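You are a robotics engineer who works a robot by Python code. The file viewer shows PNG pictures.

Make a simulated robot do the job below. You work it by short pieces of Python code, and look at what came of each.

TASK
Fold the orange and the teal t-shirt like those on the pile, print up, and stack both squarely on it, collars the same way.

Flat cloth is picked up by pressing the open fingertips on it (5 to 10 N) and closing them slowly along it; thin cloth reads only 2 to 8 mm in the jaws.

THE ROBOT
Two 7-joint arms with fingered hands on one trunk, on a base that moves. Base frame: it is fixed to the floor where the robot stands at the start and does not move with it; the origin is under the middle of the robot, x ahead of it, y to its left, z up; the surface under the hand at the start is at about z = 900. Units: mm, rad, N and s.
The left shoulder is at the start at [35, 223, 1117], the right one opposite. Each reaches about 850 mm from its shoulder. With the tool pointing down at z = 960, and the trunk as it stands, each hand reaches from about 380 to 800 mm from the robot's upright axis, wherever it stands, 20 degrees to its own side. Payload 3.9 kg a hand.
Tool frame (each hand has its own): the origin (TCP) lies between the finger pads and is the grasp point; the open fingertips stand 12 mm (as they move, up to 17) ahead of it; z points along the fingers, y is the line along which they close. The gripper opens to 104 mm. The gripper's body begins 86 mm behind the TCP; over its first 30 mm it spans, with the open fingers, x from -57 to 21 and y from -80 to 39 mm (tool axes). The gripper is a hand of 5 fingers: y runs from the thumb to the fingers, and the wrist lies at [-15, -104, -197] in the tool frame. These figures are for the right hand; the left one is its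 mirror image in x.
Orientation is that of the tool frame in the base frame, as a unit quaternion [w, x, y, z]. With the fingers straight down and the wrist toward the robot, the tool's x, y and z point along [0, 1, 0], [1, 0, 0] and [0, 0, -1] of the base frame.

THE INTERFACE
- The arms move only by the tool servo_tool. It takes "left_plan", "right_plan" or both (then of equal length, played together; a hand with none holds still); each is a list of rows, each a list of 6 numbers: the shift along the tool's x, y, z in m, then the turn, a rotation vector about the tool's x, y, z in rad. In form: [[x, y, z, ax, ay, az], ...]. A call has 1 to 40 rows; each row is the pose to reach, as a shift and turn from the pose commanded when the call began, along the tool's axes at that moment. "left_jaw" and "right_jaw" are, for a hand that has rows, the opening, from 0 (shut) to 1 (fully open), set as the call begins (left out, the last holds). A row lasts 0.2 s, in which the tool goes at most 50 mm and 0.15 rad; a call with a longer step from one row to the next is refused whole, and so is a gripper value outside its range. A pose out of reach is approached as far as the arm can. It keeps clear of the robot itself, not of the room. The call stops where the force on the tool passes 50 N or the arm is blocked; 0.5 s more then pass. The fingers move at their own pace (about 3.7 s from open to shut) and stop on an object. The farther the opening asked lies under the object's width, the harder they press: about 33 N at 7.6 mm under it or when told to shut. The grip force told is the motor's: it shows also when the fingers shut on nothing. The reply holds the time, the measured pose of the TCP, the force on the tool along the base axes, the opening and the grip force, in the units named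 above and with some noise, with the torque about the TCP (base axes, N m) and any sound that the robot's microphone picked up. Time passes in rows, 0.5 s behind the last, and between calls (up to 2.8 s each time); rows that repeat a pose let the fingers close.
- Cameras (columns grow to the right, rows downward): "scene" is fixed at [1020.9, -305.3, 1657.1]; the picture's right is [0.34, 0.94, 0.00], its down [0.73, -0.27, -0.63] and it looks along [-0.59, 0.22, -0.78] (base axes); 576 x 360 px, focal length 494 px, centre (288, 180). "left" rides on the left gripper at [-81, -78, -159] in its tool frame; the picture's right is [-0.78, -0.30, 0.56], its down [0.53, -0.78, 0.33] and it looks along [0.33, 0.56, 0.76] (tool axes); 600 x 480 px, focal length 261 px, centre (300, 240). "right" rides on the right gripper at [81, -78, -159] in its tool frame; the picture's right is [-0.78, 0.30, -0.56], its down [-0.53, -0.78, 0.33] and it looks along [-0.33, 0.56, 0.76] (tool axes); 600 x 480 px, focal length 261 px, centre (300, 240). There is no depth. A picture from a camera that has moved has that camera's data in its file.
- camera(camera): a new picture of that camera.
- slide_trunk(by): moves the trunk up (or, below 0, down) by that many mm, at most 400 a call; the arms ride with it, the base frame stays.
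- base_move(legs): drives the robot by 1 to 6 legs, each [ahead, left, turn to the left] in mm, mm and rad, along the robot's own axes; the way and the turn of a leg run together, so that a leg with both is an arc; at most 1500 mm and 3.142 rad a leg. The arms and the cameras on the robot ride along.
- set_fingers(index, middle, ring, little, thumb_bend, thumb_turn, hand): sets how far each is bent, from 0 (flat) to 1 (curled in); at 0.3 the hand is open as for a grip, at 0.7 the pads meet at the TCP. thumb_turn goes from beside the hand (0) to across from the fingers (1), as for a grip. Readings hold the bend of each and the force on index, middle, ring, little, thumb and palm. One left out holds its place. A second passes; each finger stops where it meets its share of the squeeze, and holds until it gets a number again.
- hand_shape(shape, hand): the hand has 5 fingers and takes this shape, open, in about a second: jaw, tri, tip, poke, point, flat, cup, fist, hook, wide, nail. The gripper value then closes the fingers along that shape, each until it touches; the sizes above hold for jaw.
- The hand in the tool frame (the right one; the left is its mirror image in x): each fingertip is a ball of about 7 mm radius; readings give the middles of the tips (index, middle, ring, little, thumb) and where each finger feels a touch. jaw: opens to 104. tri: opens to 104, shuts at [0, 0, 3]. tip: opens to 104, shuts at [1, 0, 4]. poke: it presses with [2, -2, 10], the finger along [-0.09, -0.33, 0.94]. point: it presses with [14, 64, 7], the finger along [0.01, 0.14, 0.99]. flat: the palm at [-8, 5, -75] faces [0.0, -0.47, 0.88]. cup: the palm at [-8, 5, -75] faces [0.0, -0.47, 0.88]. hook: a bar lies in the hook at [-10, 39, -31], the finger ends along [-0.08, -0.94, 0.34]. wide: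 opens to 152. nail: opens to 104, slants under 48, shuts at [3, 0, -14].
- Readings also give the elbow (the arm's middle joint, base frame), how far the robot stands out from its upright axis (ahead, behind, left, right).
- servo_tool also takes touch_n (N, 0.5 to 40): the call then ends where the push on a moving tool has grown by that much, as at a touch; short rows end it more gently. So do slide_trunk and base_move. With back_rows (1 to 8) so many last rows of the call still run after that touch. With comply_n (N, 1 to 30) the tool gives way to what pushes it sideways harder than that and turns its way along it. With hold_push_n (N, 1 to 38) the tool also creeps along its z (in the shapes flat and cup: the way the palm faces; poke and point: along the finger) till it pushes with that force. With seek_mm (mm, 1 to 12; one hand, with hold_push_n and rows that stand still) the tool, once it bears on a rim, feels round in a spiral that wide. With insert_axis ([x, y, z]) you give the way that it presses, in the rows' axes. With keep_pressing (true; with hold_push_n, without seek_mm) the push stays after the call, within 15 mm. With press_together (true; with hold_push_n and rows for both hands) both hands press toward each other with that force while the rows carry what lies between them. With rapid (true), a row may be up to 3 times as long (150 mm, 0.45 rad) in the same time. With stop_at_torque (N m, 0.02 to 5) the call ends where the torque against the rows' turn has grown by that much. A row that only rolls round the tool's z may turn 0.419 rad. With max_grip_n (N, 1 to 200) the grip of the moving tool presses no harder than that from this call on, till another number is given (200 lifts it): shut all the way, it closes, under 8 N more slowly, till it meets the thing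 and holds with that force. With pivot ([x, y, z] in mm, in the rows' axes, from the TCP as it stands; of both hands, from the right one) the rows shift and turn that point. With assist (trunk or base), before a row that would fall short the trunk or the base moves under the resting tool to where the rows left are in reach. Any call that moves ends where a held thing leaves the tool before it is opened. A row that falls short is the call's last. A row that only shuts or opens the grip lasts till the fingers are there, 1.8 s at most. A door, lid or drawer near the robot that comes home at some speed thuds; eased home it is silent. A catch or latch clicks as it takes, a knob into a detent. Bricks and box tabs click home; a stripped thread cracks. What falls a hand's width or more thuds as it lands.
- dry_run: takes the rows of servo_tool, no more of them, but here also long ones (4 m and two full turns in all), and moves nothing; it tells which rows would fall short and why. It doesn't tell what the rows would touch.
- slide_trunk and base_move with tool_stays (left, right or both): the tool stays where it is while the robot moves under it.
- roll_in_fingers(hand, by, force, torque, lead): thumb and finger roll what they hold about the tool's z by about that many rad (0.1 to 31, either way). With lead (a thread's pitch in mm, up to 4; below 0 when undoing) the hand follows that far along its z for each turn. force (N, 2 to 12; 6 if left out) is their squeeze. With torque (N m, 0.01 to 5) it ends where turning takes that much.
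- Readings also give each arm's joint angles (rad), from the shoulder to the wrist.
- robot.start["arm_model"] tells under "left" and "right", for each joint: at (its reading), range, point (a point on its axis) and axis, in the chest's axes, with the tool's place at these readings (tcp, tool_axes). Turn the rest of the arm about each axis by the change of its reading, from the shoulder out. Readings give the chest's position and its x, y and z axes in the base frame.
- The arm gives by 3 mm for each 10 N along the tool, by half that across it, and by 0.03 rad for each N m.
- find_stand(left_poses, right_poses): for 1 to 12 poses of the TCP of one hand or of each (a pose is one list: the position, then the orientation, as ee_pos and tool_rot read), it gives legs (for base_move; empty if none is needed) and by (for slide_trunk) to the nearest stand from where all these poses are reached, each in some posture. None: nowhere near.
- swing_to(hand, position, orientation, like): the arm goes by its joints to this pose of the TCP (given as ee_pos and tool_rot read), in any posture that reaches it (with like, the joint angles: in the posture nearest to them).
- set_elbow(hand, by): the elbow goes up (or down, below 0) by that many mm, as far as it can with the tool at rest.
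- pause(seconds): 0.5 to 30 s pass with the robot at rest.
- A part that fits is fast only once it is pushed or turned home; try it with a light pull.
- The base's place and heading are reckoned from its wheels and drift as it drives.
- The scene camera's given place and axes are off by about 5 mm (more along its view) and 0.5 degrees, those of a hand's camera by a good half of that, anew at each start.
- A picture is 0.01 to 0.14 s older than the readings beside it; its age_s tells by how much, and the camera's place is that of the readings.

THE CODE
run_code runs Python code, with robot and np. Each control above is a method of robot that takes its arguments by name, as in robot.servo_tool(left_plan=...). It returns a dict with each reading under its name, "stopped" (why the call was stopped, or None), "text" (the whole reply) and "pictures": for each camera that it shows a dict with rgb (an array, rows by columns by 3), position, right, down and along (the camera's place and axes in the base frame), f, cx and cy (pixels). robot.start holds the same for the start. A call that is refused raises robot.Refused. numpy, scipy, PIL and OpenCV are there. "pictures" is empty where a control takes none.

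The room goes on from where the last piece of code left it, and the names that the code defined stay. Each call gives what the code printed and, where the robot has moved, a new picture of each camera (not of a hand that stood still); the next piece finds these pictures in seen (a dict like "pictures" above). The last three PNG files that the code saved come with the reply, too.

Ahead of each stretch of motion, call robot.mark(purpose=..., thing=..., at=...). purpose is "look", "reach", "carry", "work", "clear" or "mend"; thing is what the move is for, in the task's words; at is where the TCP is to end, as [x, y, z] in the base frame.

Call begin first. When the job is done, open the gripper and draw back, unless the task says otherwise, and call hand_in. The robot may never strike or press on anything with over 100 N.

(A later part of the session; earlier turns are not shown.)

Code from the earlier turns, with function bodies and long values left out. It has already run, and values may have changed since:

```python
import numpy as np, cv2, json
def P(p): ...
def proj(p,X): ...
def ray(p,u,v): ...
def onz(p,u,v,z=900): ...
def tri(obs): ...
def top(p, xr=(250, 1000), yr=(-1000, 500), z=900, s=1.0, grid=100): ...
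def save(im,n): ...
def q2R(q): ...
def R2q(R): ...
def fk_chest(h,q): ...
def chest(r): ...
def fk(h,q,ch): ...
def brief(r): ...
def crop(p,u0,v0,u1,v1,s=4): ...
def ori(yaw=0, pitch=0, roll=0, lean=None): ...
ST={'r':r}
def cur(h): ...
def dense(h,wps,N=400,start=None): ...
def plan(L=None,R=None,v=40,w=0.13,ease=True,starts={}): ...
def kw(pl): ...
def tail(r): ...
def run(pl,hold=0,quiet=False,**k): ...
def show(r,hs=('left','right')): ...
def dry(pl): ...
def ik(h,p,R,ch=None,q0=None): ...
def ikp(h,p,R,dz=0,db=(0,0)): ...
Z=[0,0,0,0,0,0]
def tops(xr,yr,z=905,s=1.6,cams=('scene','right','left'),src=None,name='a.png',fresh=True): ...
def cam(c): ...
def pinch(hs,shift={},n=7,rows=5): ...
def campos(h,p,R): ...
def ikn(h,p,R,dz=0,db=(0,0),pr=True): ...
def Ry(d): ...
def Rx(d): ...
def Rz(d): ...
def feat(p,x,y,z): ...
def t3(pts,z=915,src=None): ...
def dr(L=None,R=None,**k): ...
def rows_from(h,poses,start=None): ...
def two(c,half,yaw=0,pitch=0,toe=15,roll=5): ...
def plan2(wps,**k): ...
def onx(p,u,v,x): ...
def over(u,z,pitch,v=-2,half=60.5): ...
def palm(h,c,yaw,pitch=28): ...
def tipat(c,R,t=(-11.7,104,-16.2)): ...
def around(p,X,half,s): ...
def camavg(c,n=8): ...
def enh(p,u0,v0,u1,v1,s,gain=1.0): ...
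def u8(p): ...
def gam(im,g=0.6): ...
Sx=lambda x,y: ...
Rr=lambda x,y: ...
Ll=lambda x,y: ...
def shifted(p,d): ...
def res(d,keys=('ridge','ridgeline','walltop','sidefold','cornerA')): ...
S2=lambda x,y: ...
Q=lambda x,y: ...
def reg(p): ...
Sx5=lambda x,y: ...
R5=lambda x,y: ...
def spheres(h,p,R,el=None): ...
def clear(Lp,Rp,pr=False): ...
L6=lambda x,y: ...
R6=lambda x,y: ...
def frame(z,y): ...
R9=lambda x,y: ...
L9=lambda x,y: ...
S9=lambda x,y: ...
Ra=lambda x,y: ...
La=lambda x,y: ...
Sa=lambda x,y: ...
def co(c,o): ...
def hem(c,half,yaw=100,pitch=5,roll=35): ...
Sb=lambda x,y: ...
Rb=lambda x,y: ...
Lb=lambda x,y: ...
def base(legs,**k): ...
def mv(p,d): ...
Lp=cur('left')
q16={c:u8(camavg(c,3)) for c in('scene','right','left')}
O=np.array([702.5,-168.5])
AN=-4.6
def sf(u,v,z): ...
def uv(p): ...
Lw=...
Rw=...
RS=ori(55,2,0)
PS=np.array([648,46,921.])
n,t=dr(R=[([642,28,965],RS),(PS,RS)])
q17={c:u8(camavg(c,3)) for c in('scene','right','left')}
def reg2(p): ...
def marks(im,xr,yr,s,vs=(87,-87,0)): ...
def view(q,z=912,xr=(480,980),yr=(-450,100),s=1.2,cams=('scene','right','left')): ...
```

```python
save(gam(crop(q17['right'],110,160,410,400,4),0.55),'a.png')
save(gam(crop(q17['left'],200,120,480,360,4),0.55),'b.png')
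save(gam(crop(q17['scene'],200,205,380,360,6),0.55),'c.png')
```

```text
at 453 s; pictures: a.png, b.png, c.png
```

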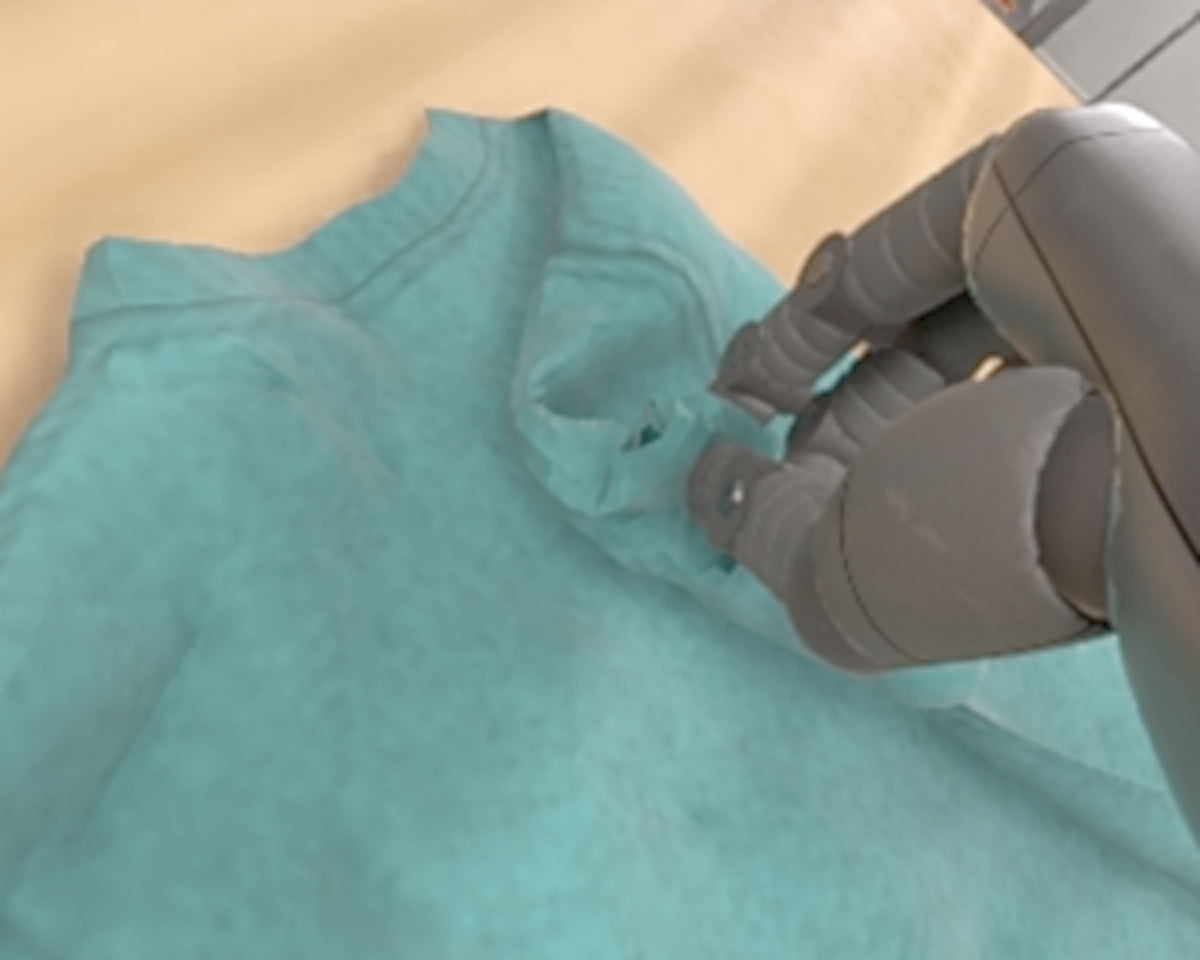

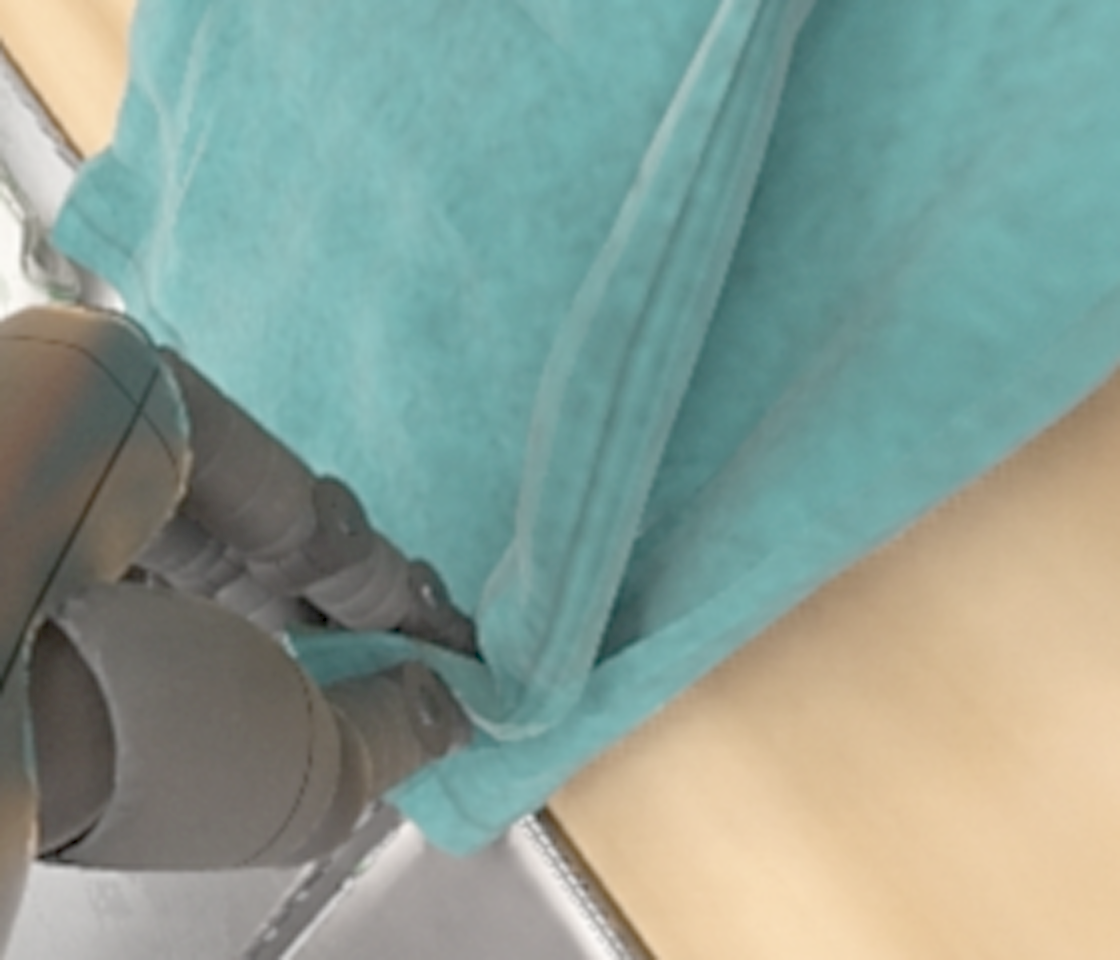

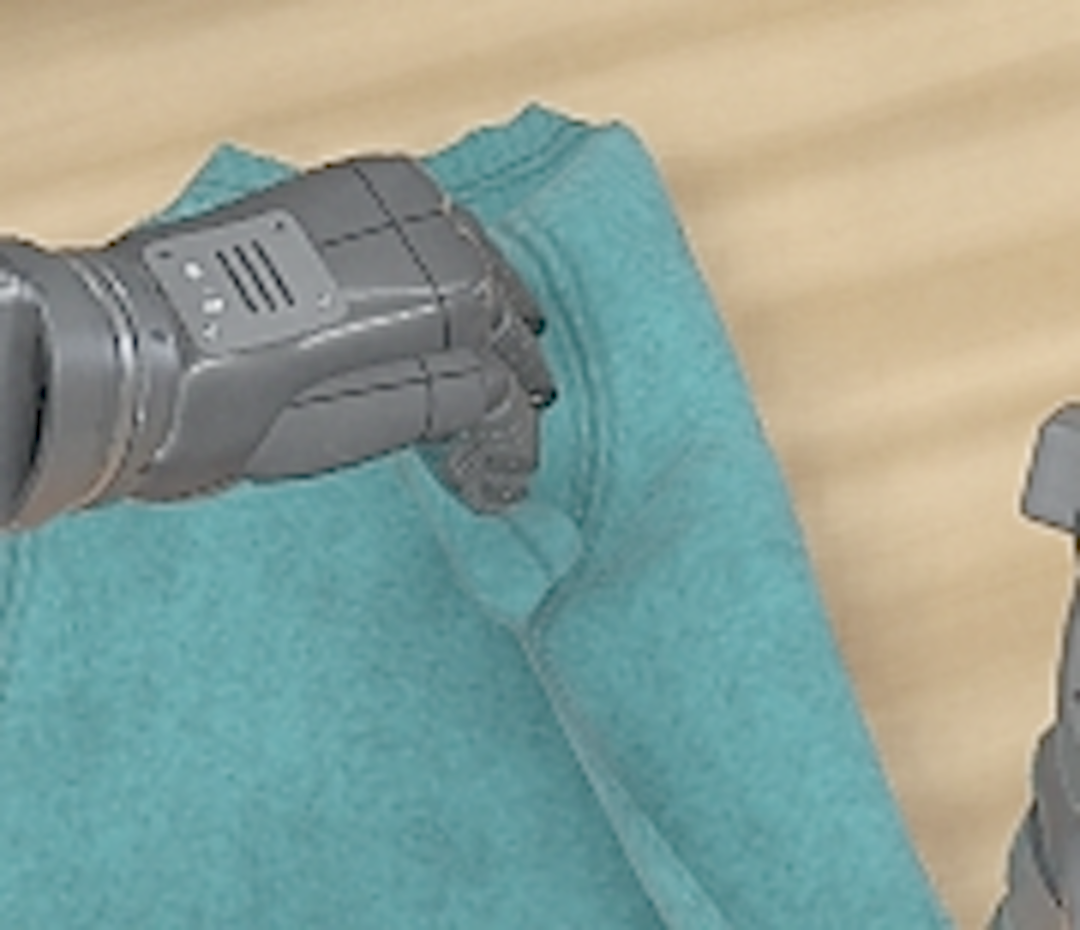

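```python
robot.mark(purpose='work',thing='teal t-shirt (lay the left flap out flat)',at=sf(-76,-80,934).round().tolist())
r=run(plan(L=[(sf(203,49,934),ori(-93,-20,22))],R=[(sf(-78,-42,938),ori(102,20,0))],v=10,ease=False),quiet=True)
r=run(plan(L=[(sf(205,8,931),ori(-93,-20,22))],R=[(sf(-76,-82,935),ori(102,20,0))],v=8,ease=False),left_jaw=0.25,right_jaw=0.25)
robot.mark(purpose='clear',thing='teal t-shirt (left flap)',at=sf(-60,-120,1010).round().tolist())
Lw2=[(sf(195,-5,975),ori(-90,-12,20)),(sf(90,-10,1040),ori(-75,0,10))]
Rw2=[(sf(-70,-105,975),ori(98,15,0)),(sf(20,-230,1040),ori(75,5,-8))]
print([clear(a,b) for a,b in zip(Lw2,Rw2)])
r=run(plan(L=Lw2,R=Rw2,v=35))
q18={c:u8(camavg(c,3)) for c in('scene','right','left')}
view(q18)
```

```text
t 454.9 stopped None chest z 1190.9 [('left hand out of reach, approached as far as the arm can', 'row 1 (row 1: the arm is stretched; short by 5.0 mm and 0.0 rad)'), ("left joints allow a turn about the tool's z of", [0.0, 0.0]), ("right joints allow a turn about the tool's z of", [3.316, -2.443])]
  left [908.2, -138.3, 933.4] F [-0.5, 1.4, 0.2] w 24.1 g 0.1 ff [0.1, 0.0, 0.1, 0.0, 0.1, 0.1] q [1.53, -0.18, -1.57, 0.14, 1.8, -1.13, -1.56] el [554.0, -25.0, 1168.0]
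  right [621.6, -210.9, 937.6] F [0.3, -0.5, -0.8] w 23.0 g 0.1 ff [0.0, 0.0, 0.0, 0.0, 0.1, 0.0] q [1.08, 0.71, -1.17, 1.7, 2.02, -1.07, -1.06] el [466.0, -593.0, 1068.0]
[([112.0, 10.0, 5.0], 0, np.float64(0.15), 0, np.float64(0.73)), ([97.0, 5.0, 5.0], 0, np.float64(0.72), 0, np.float64(0.79))]
t 456.4 stopped None chest z 1189.4 [('left hand out of reach, approached as far as the arm can', 'row 1 (row 1: the arm is stretched; short by 8.0 mm and 0.017 rad)'), ("left joints allow a turn about the tool's z of", [0.0, 0.0]), ("right joints allow a turn about the tool's z of", [3.316, -2.443])]
  left [906.6, -146.4, 936.5] F [-0.3, 1.4, 0.2] w 26.2 g 0.0 ff [0.0, 0.1, 0.0, 0.0, 0.0, 0.0] q [1.55, -0.18, -1.69, 0.15, 1.93, -1.12, -1.54] el [555.0, -25.0, 1170.0]
  right [621.2, -217.0, 942.3] F [0.3, -0.1, -0.6] w 26.0 g 0.1 ff [0.0, 0.0, 0.0, 0.1, 0.0, 0.1] q [1.1, 0.73, -1.17, 1.73, 2.01, -1.08, -1.04] el [464.0, -598.0, 1071.0]
at 456 s; pictures: scene, right, left, a.png
```

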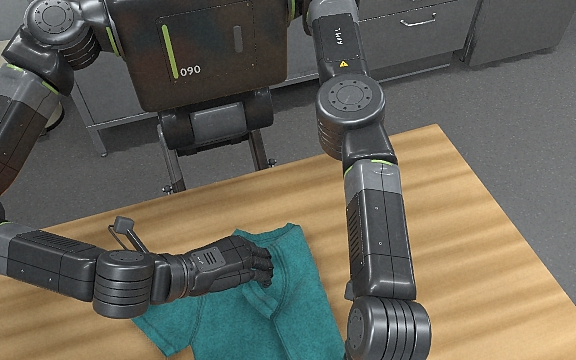

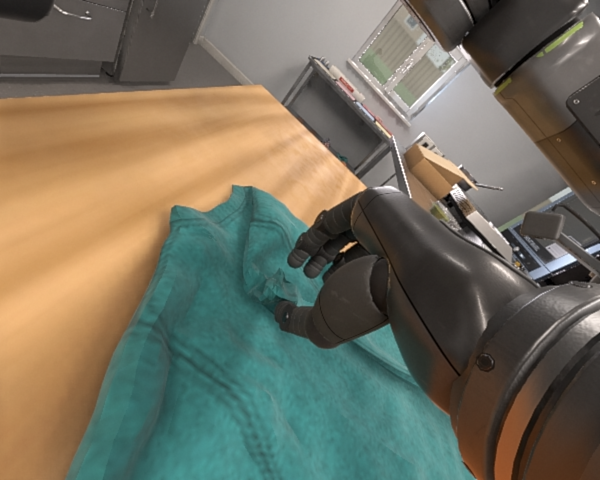

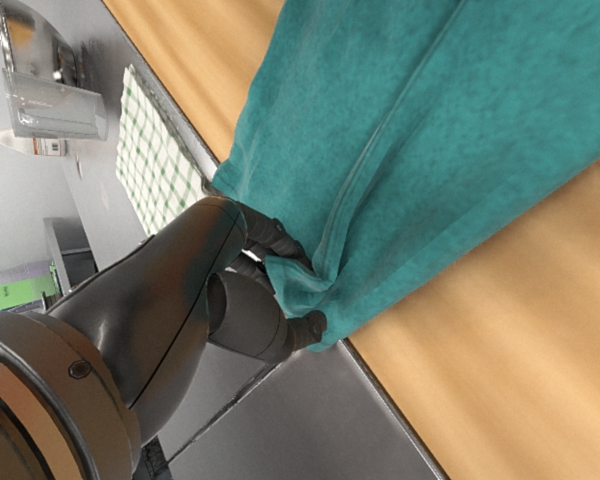

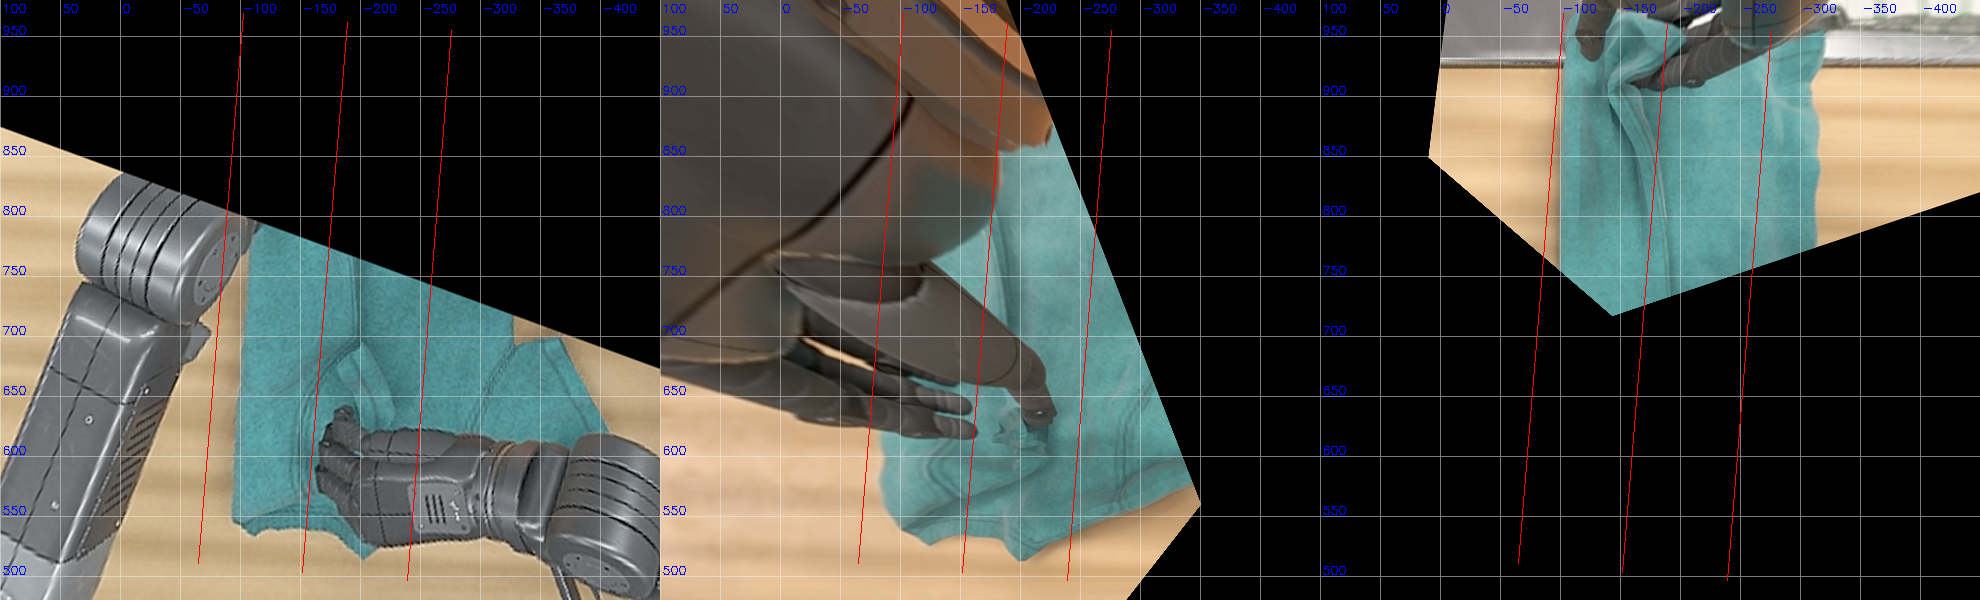

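```python
save(gam(crop(q18['right'],200,200,380,350,7),0.55),'a.png')
save(gam(crop(q18['left'],220,180,420,380,5),0.55),'b.png')
save(gam(crop(q18['scene'],200,205,380,360,6),0.55),'c.png')
p,Rc=cur('right'); W=p+np.array(ST['r']['right_fingertips'])@Rc.T; print(W.round()); print(((proj(q18['right'],W)[0]-[200,200])*7).round())
```

```text
[[ 612. -198.  945.]
 [ 629. -195.  944.]
 [ 645. -193.  949.]
 [ 659. -192.  960.]
 [ 625. -235.  933.]]
[[ 671.  443.]
 [ 783.  522.]
 [ 912.  579.]
 [1070.  602.]
 [ 593.  801.]]
at 456 s; pictures: a.png, b.png, c.png
```

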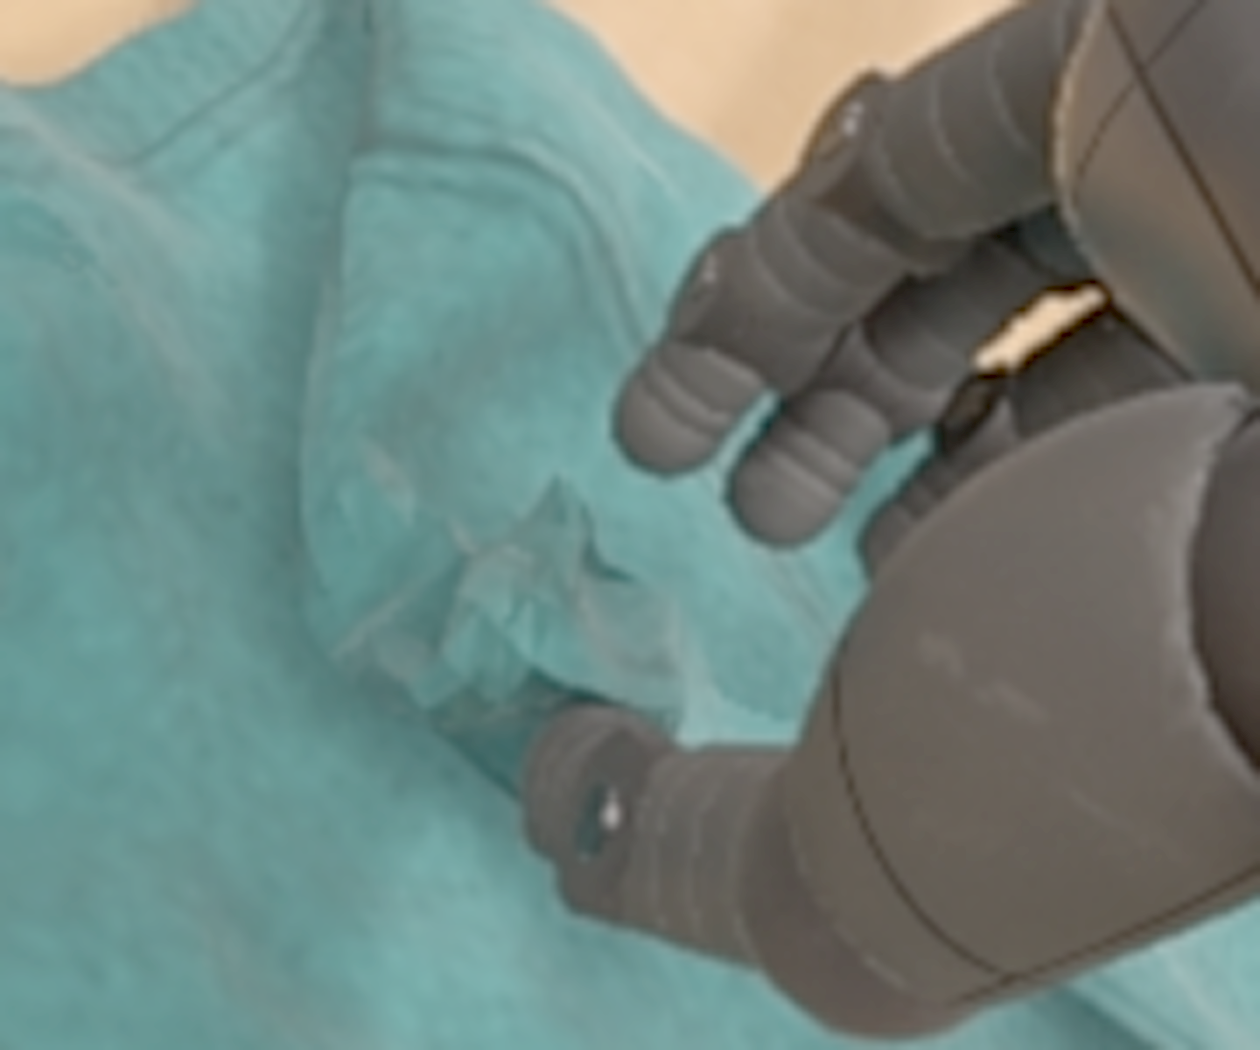

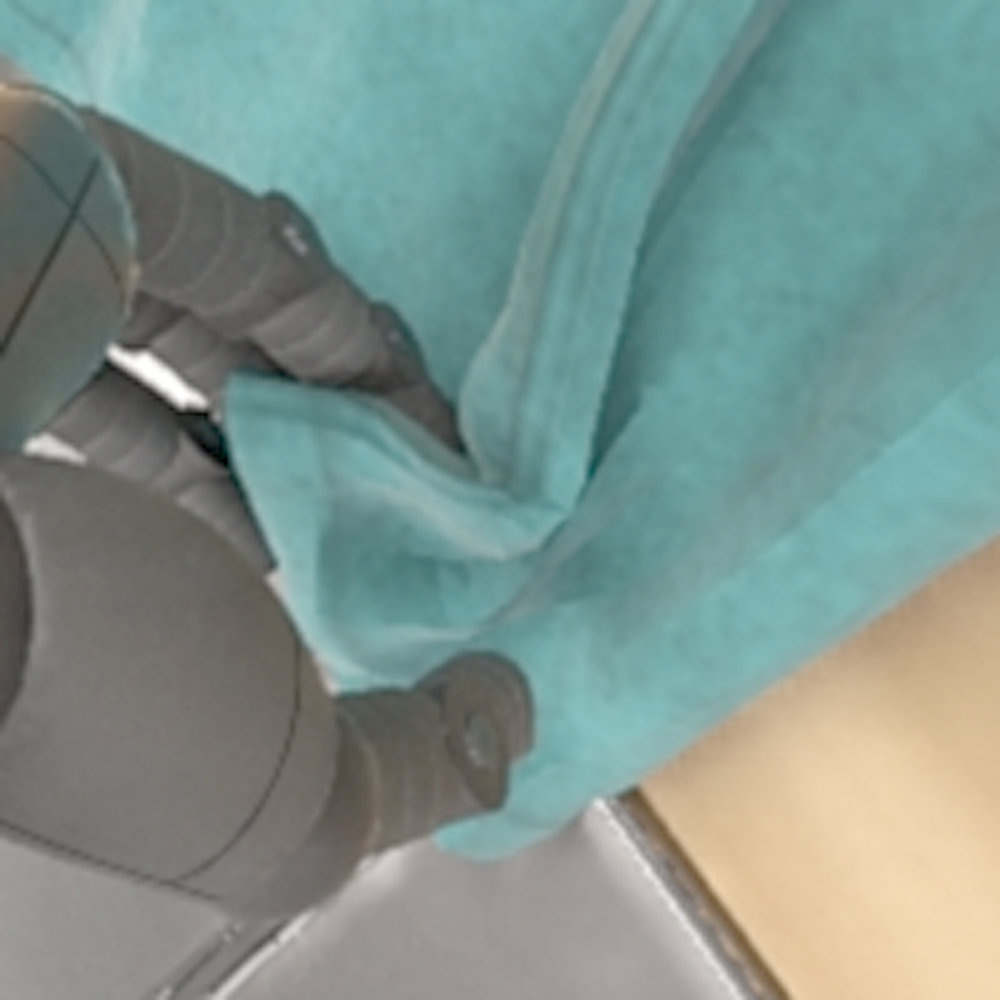

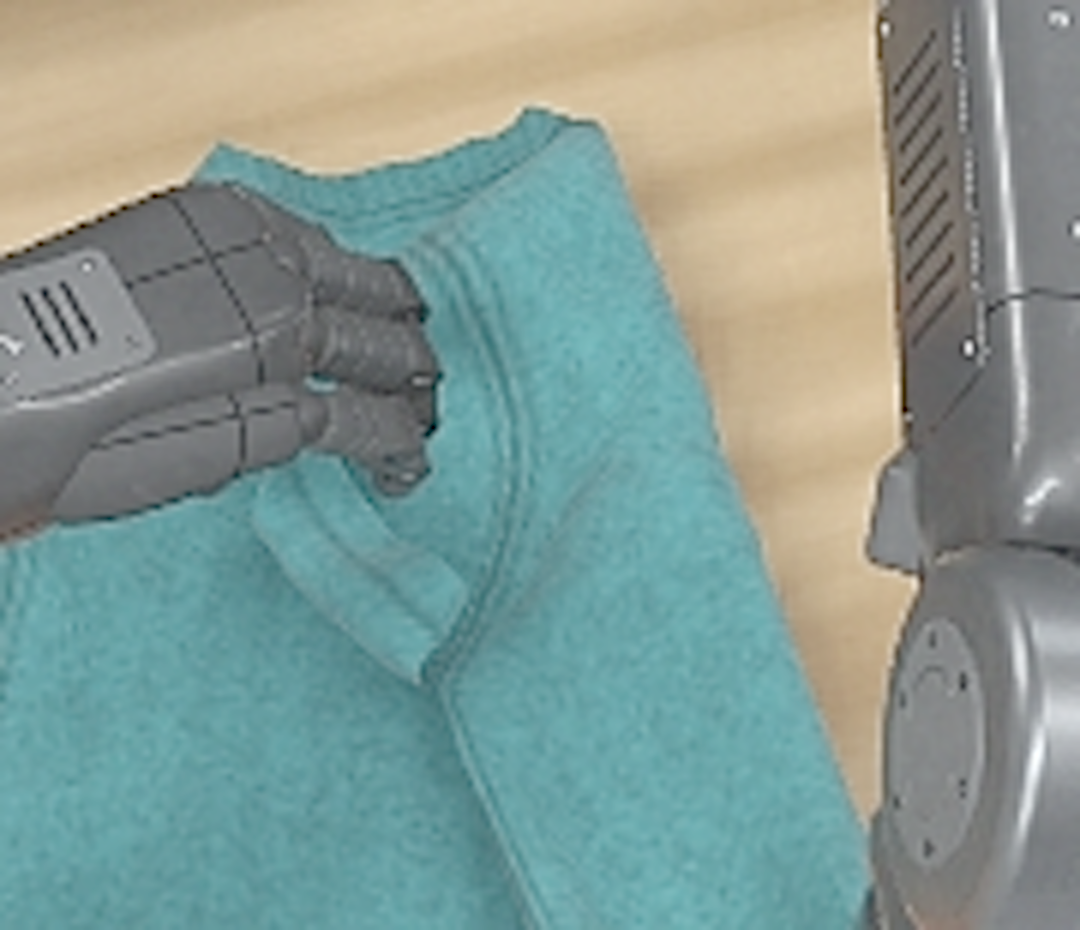

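```python
robot.mark(purpose='mend',thing='teal t-shirt (move the left fold back out)',at=sf(-76,5,945).round().tolist())
r=run(plan(R=[([617,-213,930],ori(102,10,0))],v=8,ease=False),quiet=True)
r=robot.servo_tool(right_plan=[Z]*3,right_jaw=0); ST['r']=r; show(r,['right'])
r=run(plan(R=[(sf(-79,-22,962),ori(98,10,0)),(sf(-78,25,995),ori(90,8,0))],v=20))
q19={c:u8(camavg(c,3)) for c in('scene','right','left')}
view(q19)
```

```text
t 460.0 stopped None chest z 1189.4 [('left_mean force', [-0.26, 1.36, 0.14]), ('right_mean force', [0.13, -0.3, -0.72]), ("right joints allow a turn about the tool's z of", [3.316, -2.443])]
  right [617.5, -212.7, 930.3] F [0.0, -0.3, -0.9] w 0.0 g 33.0 ff [0.0, 0.0, 0.1, 0.1, 0.0, 0.0] q [1.18, 0.68, -1.25, 1.76, 1.86, -1.1, -0.89] el [480.0, -587.0, 1085.0]
t 461.9 stopped None chest z 1189.4 [("right joints allow a turn about the tool's z of", [2.094, -1.571])]
  right [625.5, -136.3, 995.3] F [0.5, -0.6, -0.8] w 0.0 g 33.2 ff [0.0, 0.1, 0.1, 0.1, 0.0, 0.0] q [1.36, 0.52, -1.3, 1.81, 1.67, -1.02, -0.39] el [522.0, -542.0, 1124.0]
at 462 s; pictures: scene, right, a.png
```

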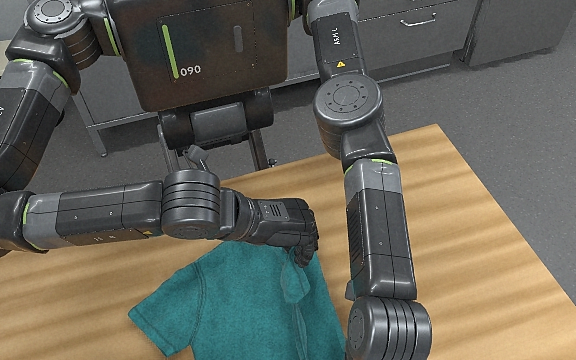

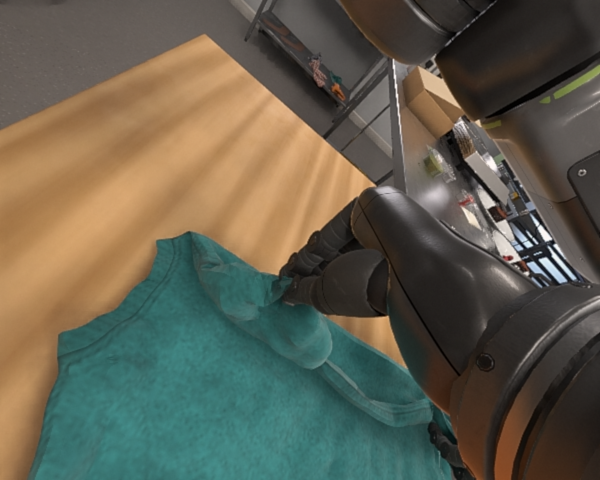

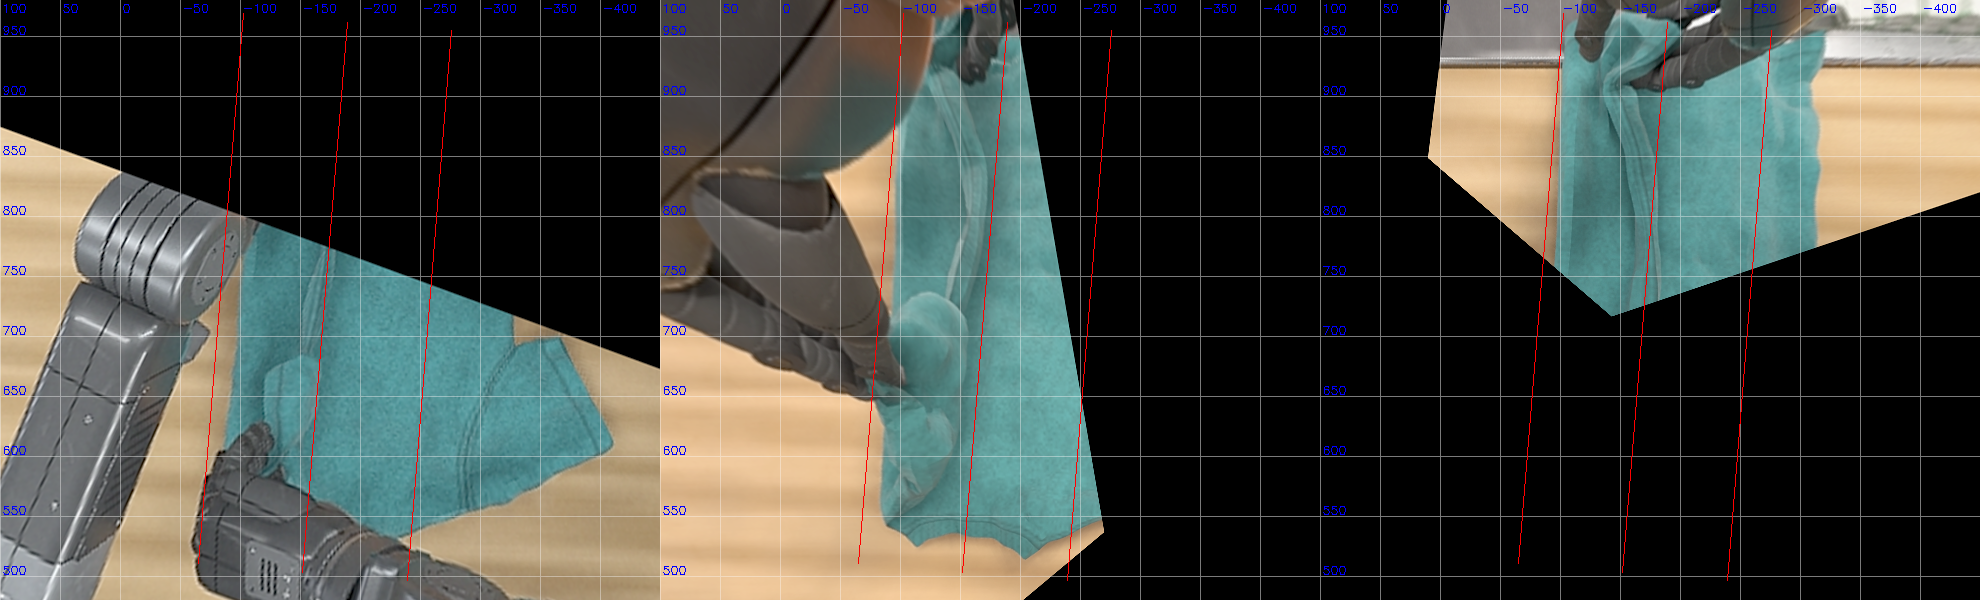

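```python
Rt=[(sf(-77,120,995),ori(75,12,0)),(sf(-77,120,995),ori(85,22,0)),(sf(-77,105,1000),ori(85,22,0))]
for Lt in [cur('left'),(sf(203,38,936),ori(-85,10,28)),(sf(205,8,932),ori(-85,5,26)),(sf(200,20,945),ori(-95,20,32))]:
    print([clear(Lt,x) for x in Rt])
```

```text
[([-19.0, 14.0, 7.0], 1, np.float64(0.1), 0, np.float64(0.71)), ([-13.0, 14.0, 6.0], 1, np.float64(0.1), 0, np.float64(0.75)), ([-12.0, 14.0, 6.0], 1, np.float64(0.1), 0, np.float64(0.75))]
[([-11.0, 13.0, 5.0], 0, np.float64(0.63), 0, np.float64(0.71)), ([-5.0, 13.0, 5.0], 0, np.float64(0.63), 0, np.float64(0.75)), ([8.0, 13.0, 5.0], 0, np.float64(0.63), 0, np.float64(0.75))]
[([-25.0, 13.0, 5.0], 0, np.float64(0.52), 0, np.float64(0.71)), ([-22.0, 13.0, 5.0], 0, np.float64(0.52), 0, np.float64(0.75)), ([-15.0, 13.0, 5.0], 0, np.float64(0.52), 0, np.float64(0.75))]
[([-15.0, 13.0, 5.0], 0, np.float64(0.58), 0, np.float64(0.71)), ([-6.0, 13.0, 5.0], 0, np.float64(0.58), 0, np.float64(0.75)), ([8.0, 13.0, 5.0], 0, np.float64(0.58), 0, np.float64(0.75))]
at 462 s; pictures: none, as the robot has not moved
```

```python
Lw=[(sf(201,66,948),ori(-93,-6,26)),(sf(201,98,955),ori(-95,6,28))]
Rw=[(sf(-78,65,1010),ori(86,12,0)),(sf(-77,116,1000),ori(80,16,0))]
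print([clear(a,b) for a,b in zip(Lw,Rw)])
robot.mark(purpose='mend',thing='teal t-shirt (move the left fold back out)',at=Rw[-1][0].round().tolist())
r=run(plan(L=[([906,-143,935],ori(-92,-17,23))],ease=False),hold=3,left_jaw=0)
n,t=dr(L=Lw,R=Rw); print(n,t)
if all('short' not in x for x in t):
    r=run(plan(L=Lw,R=Rw,v=22))
    q19={c:u8(camavg(c,3)) for c in('scene','right','left')}
    view(q19,z=906)
```

```text
[([40.0, 13.0, 5.0], 0, np.float64(0.55), 0, np.float64(0.72)), ([37.0, 13.0, 5.0], 0, np.float64(0.64), 0, np.float64(0.75))]
t 463.3 stopped None chest z 1189.4 [('left_mean force', [-0.3, 1.21, 0.17]), ('right_mean force', [0.34, -0.36, -0.63]), ("left joints allow a turn about the tool's z of", [0.0, -0.524])]
  left [905.2, -142.5, 935.6] F [-0.2, 1.3, 0.2] w 0.0 g 0.1 ff [0.0, 0.0, 0.0, 0.0, 0.0, 0.1] q [1.59, -0.02, -1.83, 0.46, 2.02, -1.0, -1.4] el [563.0, 25.0, 1180.0]
4 ['every row is in reach']
t 466.1 stopped None chest z 1189.5 [("left joints allow a turn about the tool's z of", [0.175, -0.698]), ("right joints allow a turn about the tool's z of", [2.967, -2.793])]
  left [910.4, -86.6, 954.8] F [-0.4, 1.0, 0.3] w 0.0 g 32.9 ff [0.0, 0.0, 0.0, 0.0, 0.0, 0.1] q [1.47, 0.32, -1.5, 0.7, 2.21, -0.92, -1.7] el [551.0, 136.0, 1150.0]
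  right [634.5, -47.5, 999.4] F [0.2, -0.2, -0.6] w 0.0 g 33.4 ff [0.0, 0.0, 0.1, 0.0, 0.0, 0.0] q [1.34, 0.36, -1.35, 1.77, 1.4, -0.82, -0.04] el [540.0, -491.0, 1114.0]
at 466 s; pictures: scene, right, left, a.png
```

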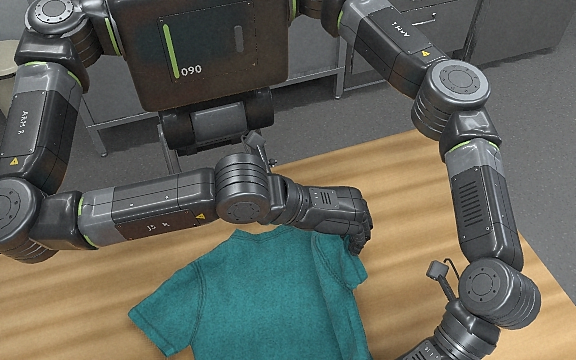

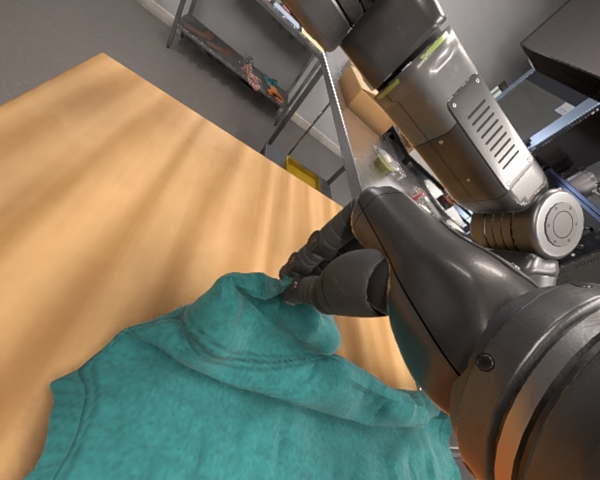

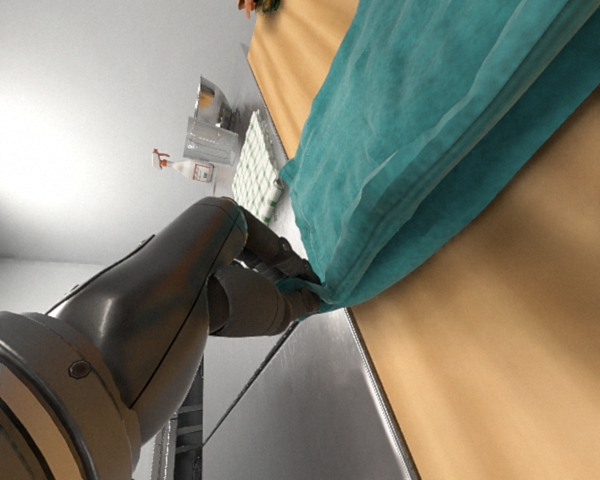

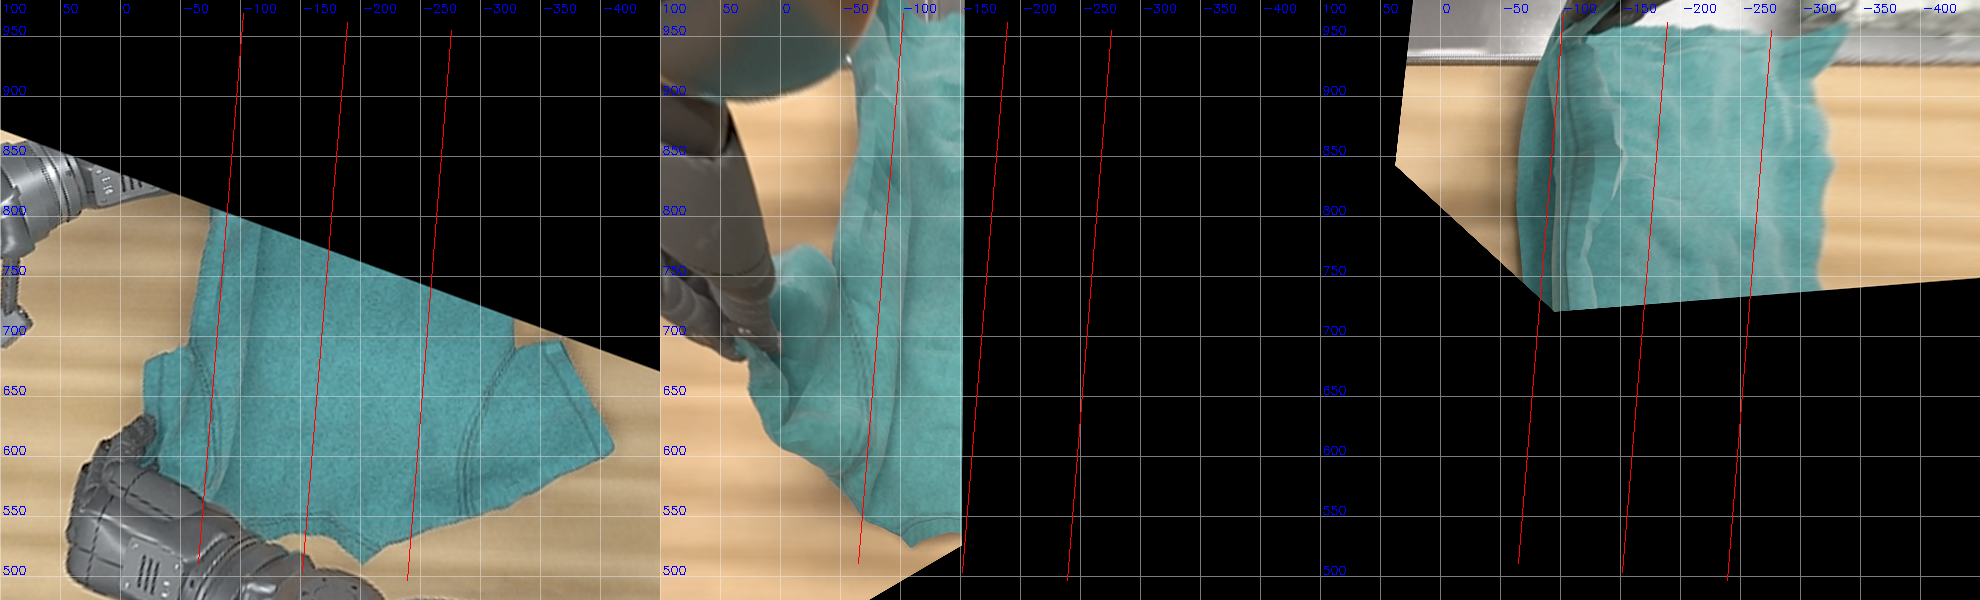

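```python
Lw=[(sf(203,80,952),ori(-90,0,28)),(sf(205,58,936),ori(-86,-6,28))]
Rw=[(sf(-77,62,992),ori(92,16,0)),(sf(-77,4,945),ori(106,16,0))]
Ls=[(sf(208,10,931),ori(-84,-3,29))]; Rs=[(sf(-74,-50,932),ori(106,8,0))]
n,t=dr(L=Lw+Ls,R=Rw+Rs); print(n,t)
if all('short' not in x for x in t):
    robot.mark(purpose='work',thing='teal t-shirt (fold the left side in)',at=Rw[-1][0].round().tolist())
    r=run(plan(L=Lw,R=Rw,v=20))
    q19={c:u8(camavg(c,3)) for c in('scene','right','left')}
    view(q19,z=912)
    save(np.hstack([gam(crop(q19['right'],110,160,410,400,3),0.55),gam(crop(q19['scene'],220,210,370,354,5),0.55)]),'b.png')
```

```text
6 ['every row is in reach']
t 469.1 stopped None chest z 1189.5 [("left joints allow a turn about the tool's z of", [0.175, -0.349]), ("right joints allow a turn about the tool's z of", [3.316, -2.269])]
  left [912.1, -127.2, 935.8] F [-0.3, 1.4, 0.5] w 0.0 g 32.5 ff [0.1, 0.1, 0.1, 0.0, 0.1, 0.1] q [1.56, 0.2, -1.74, 0.77, 1.96, -0.76, -1.26] el [561.0, 96.0, 1172.0]
  right [626.4, -158.4, 944.9] F [0.5, -0.3, -0.4] w 0.0 g 33.0 ff [0.0, 0.0, 0.0, 0.0, 0.1, 0.1] q [1.16, 0.53, -1.2, 1.63, 1.92, -1.13, -0.97] el [502.0, -544.0, 1071.0]
at 469 s; pictures: scene, right, left, a.png, b.png
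```

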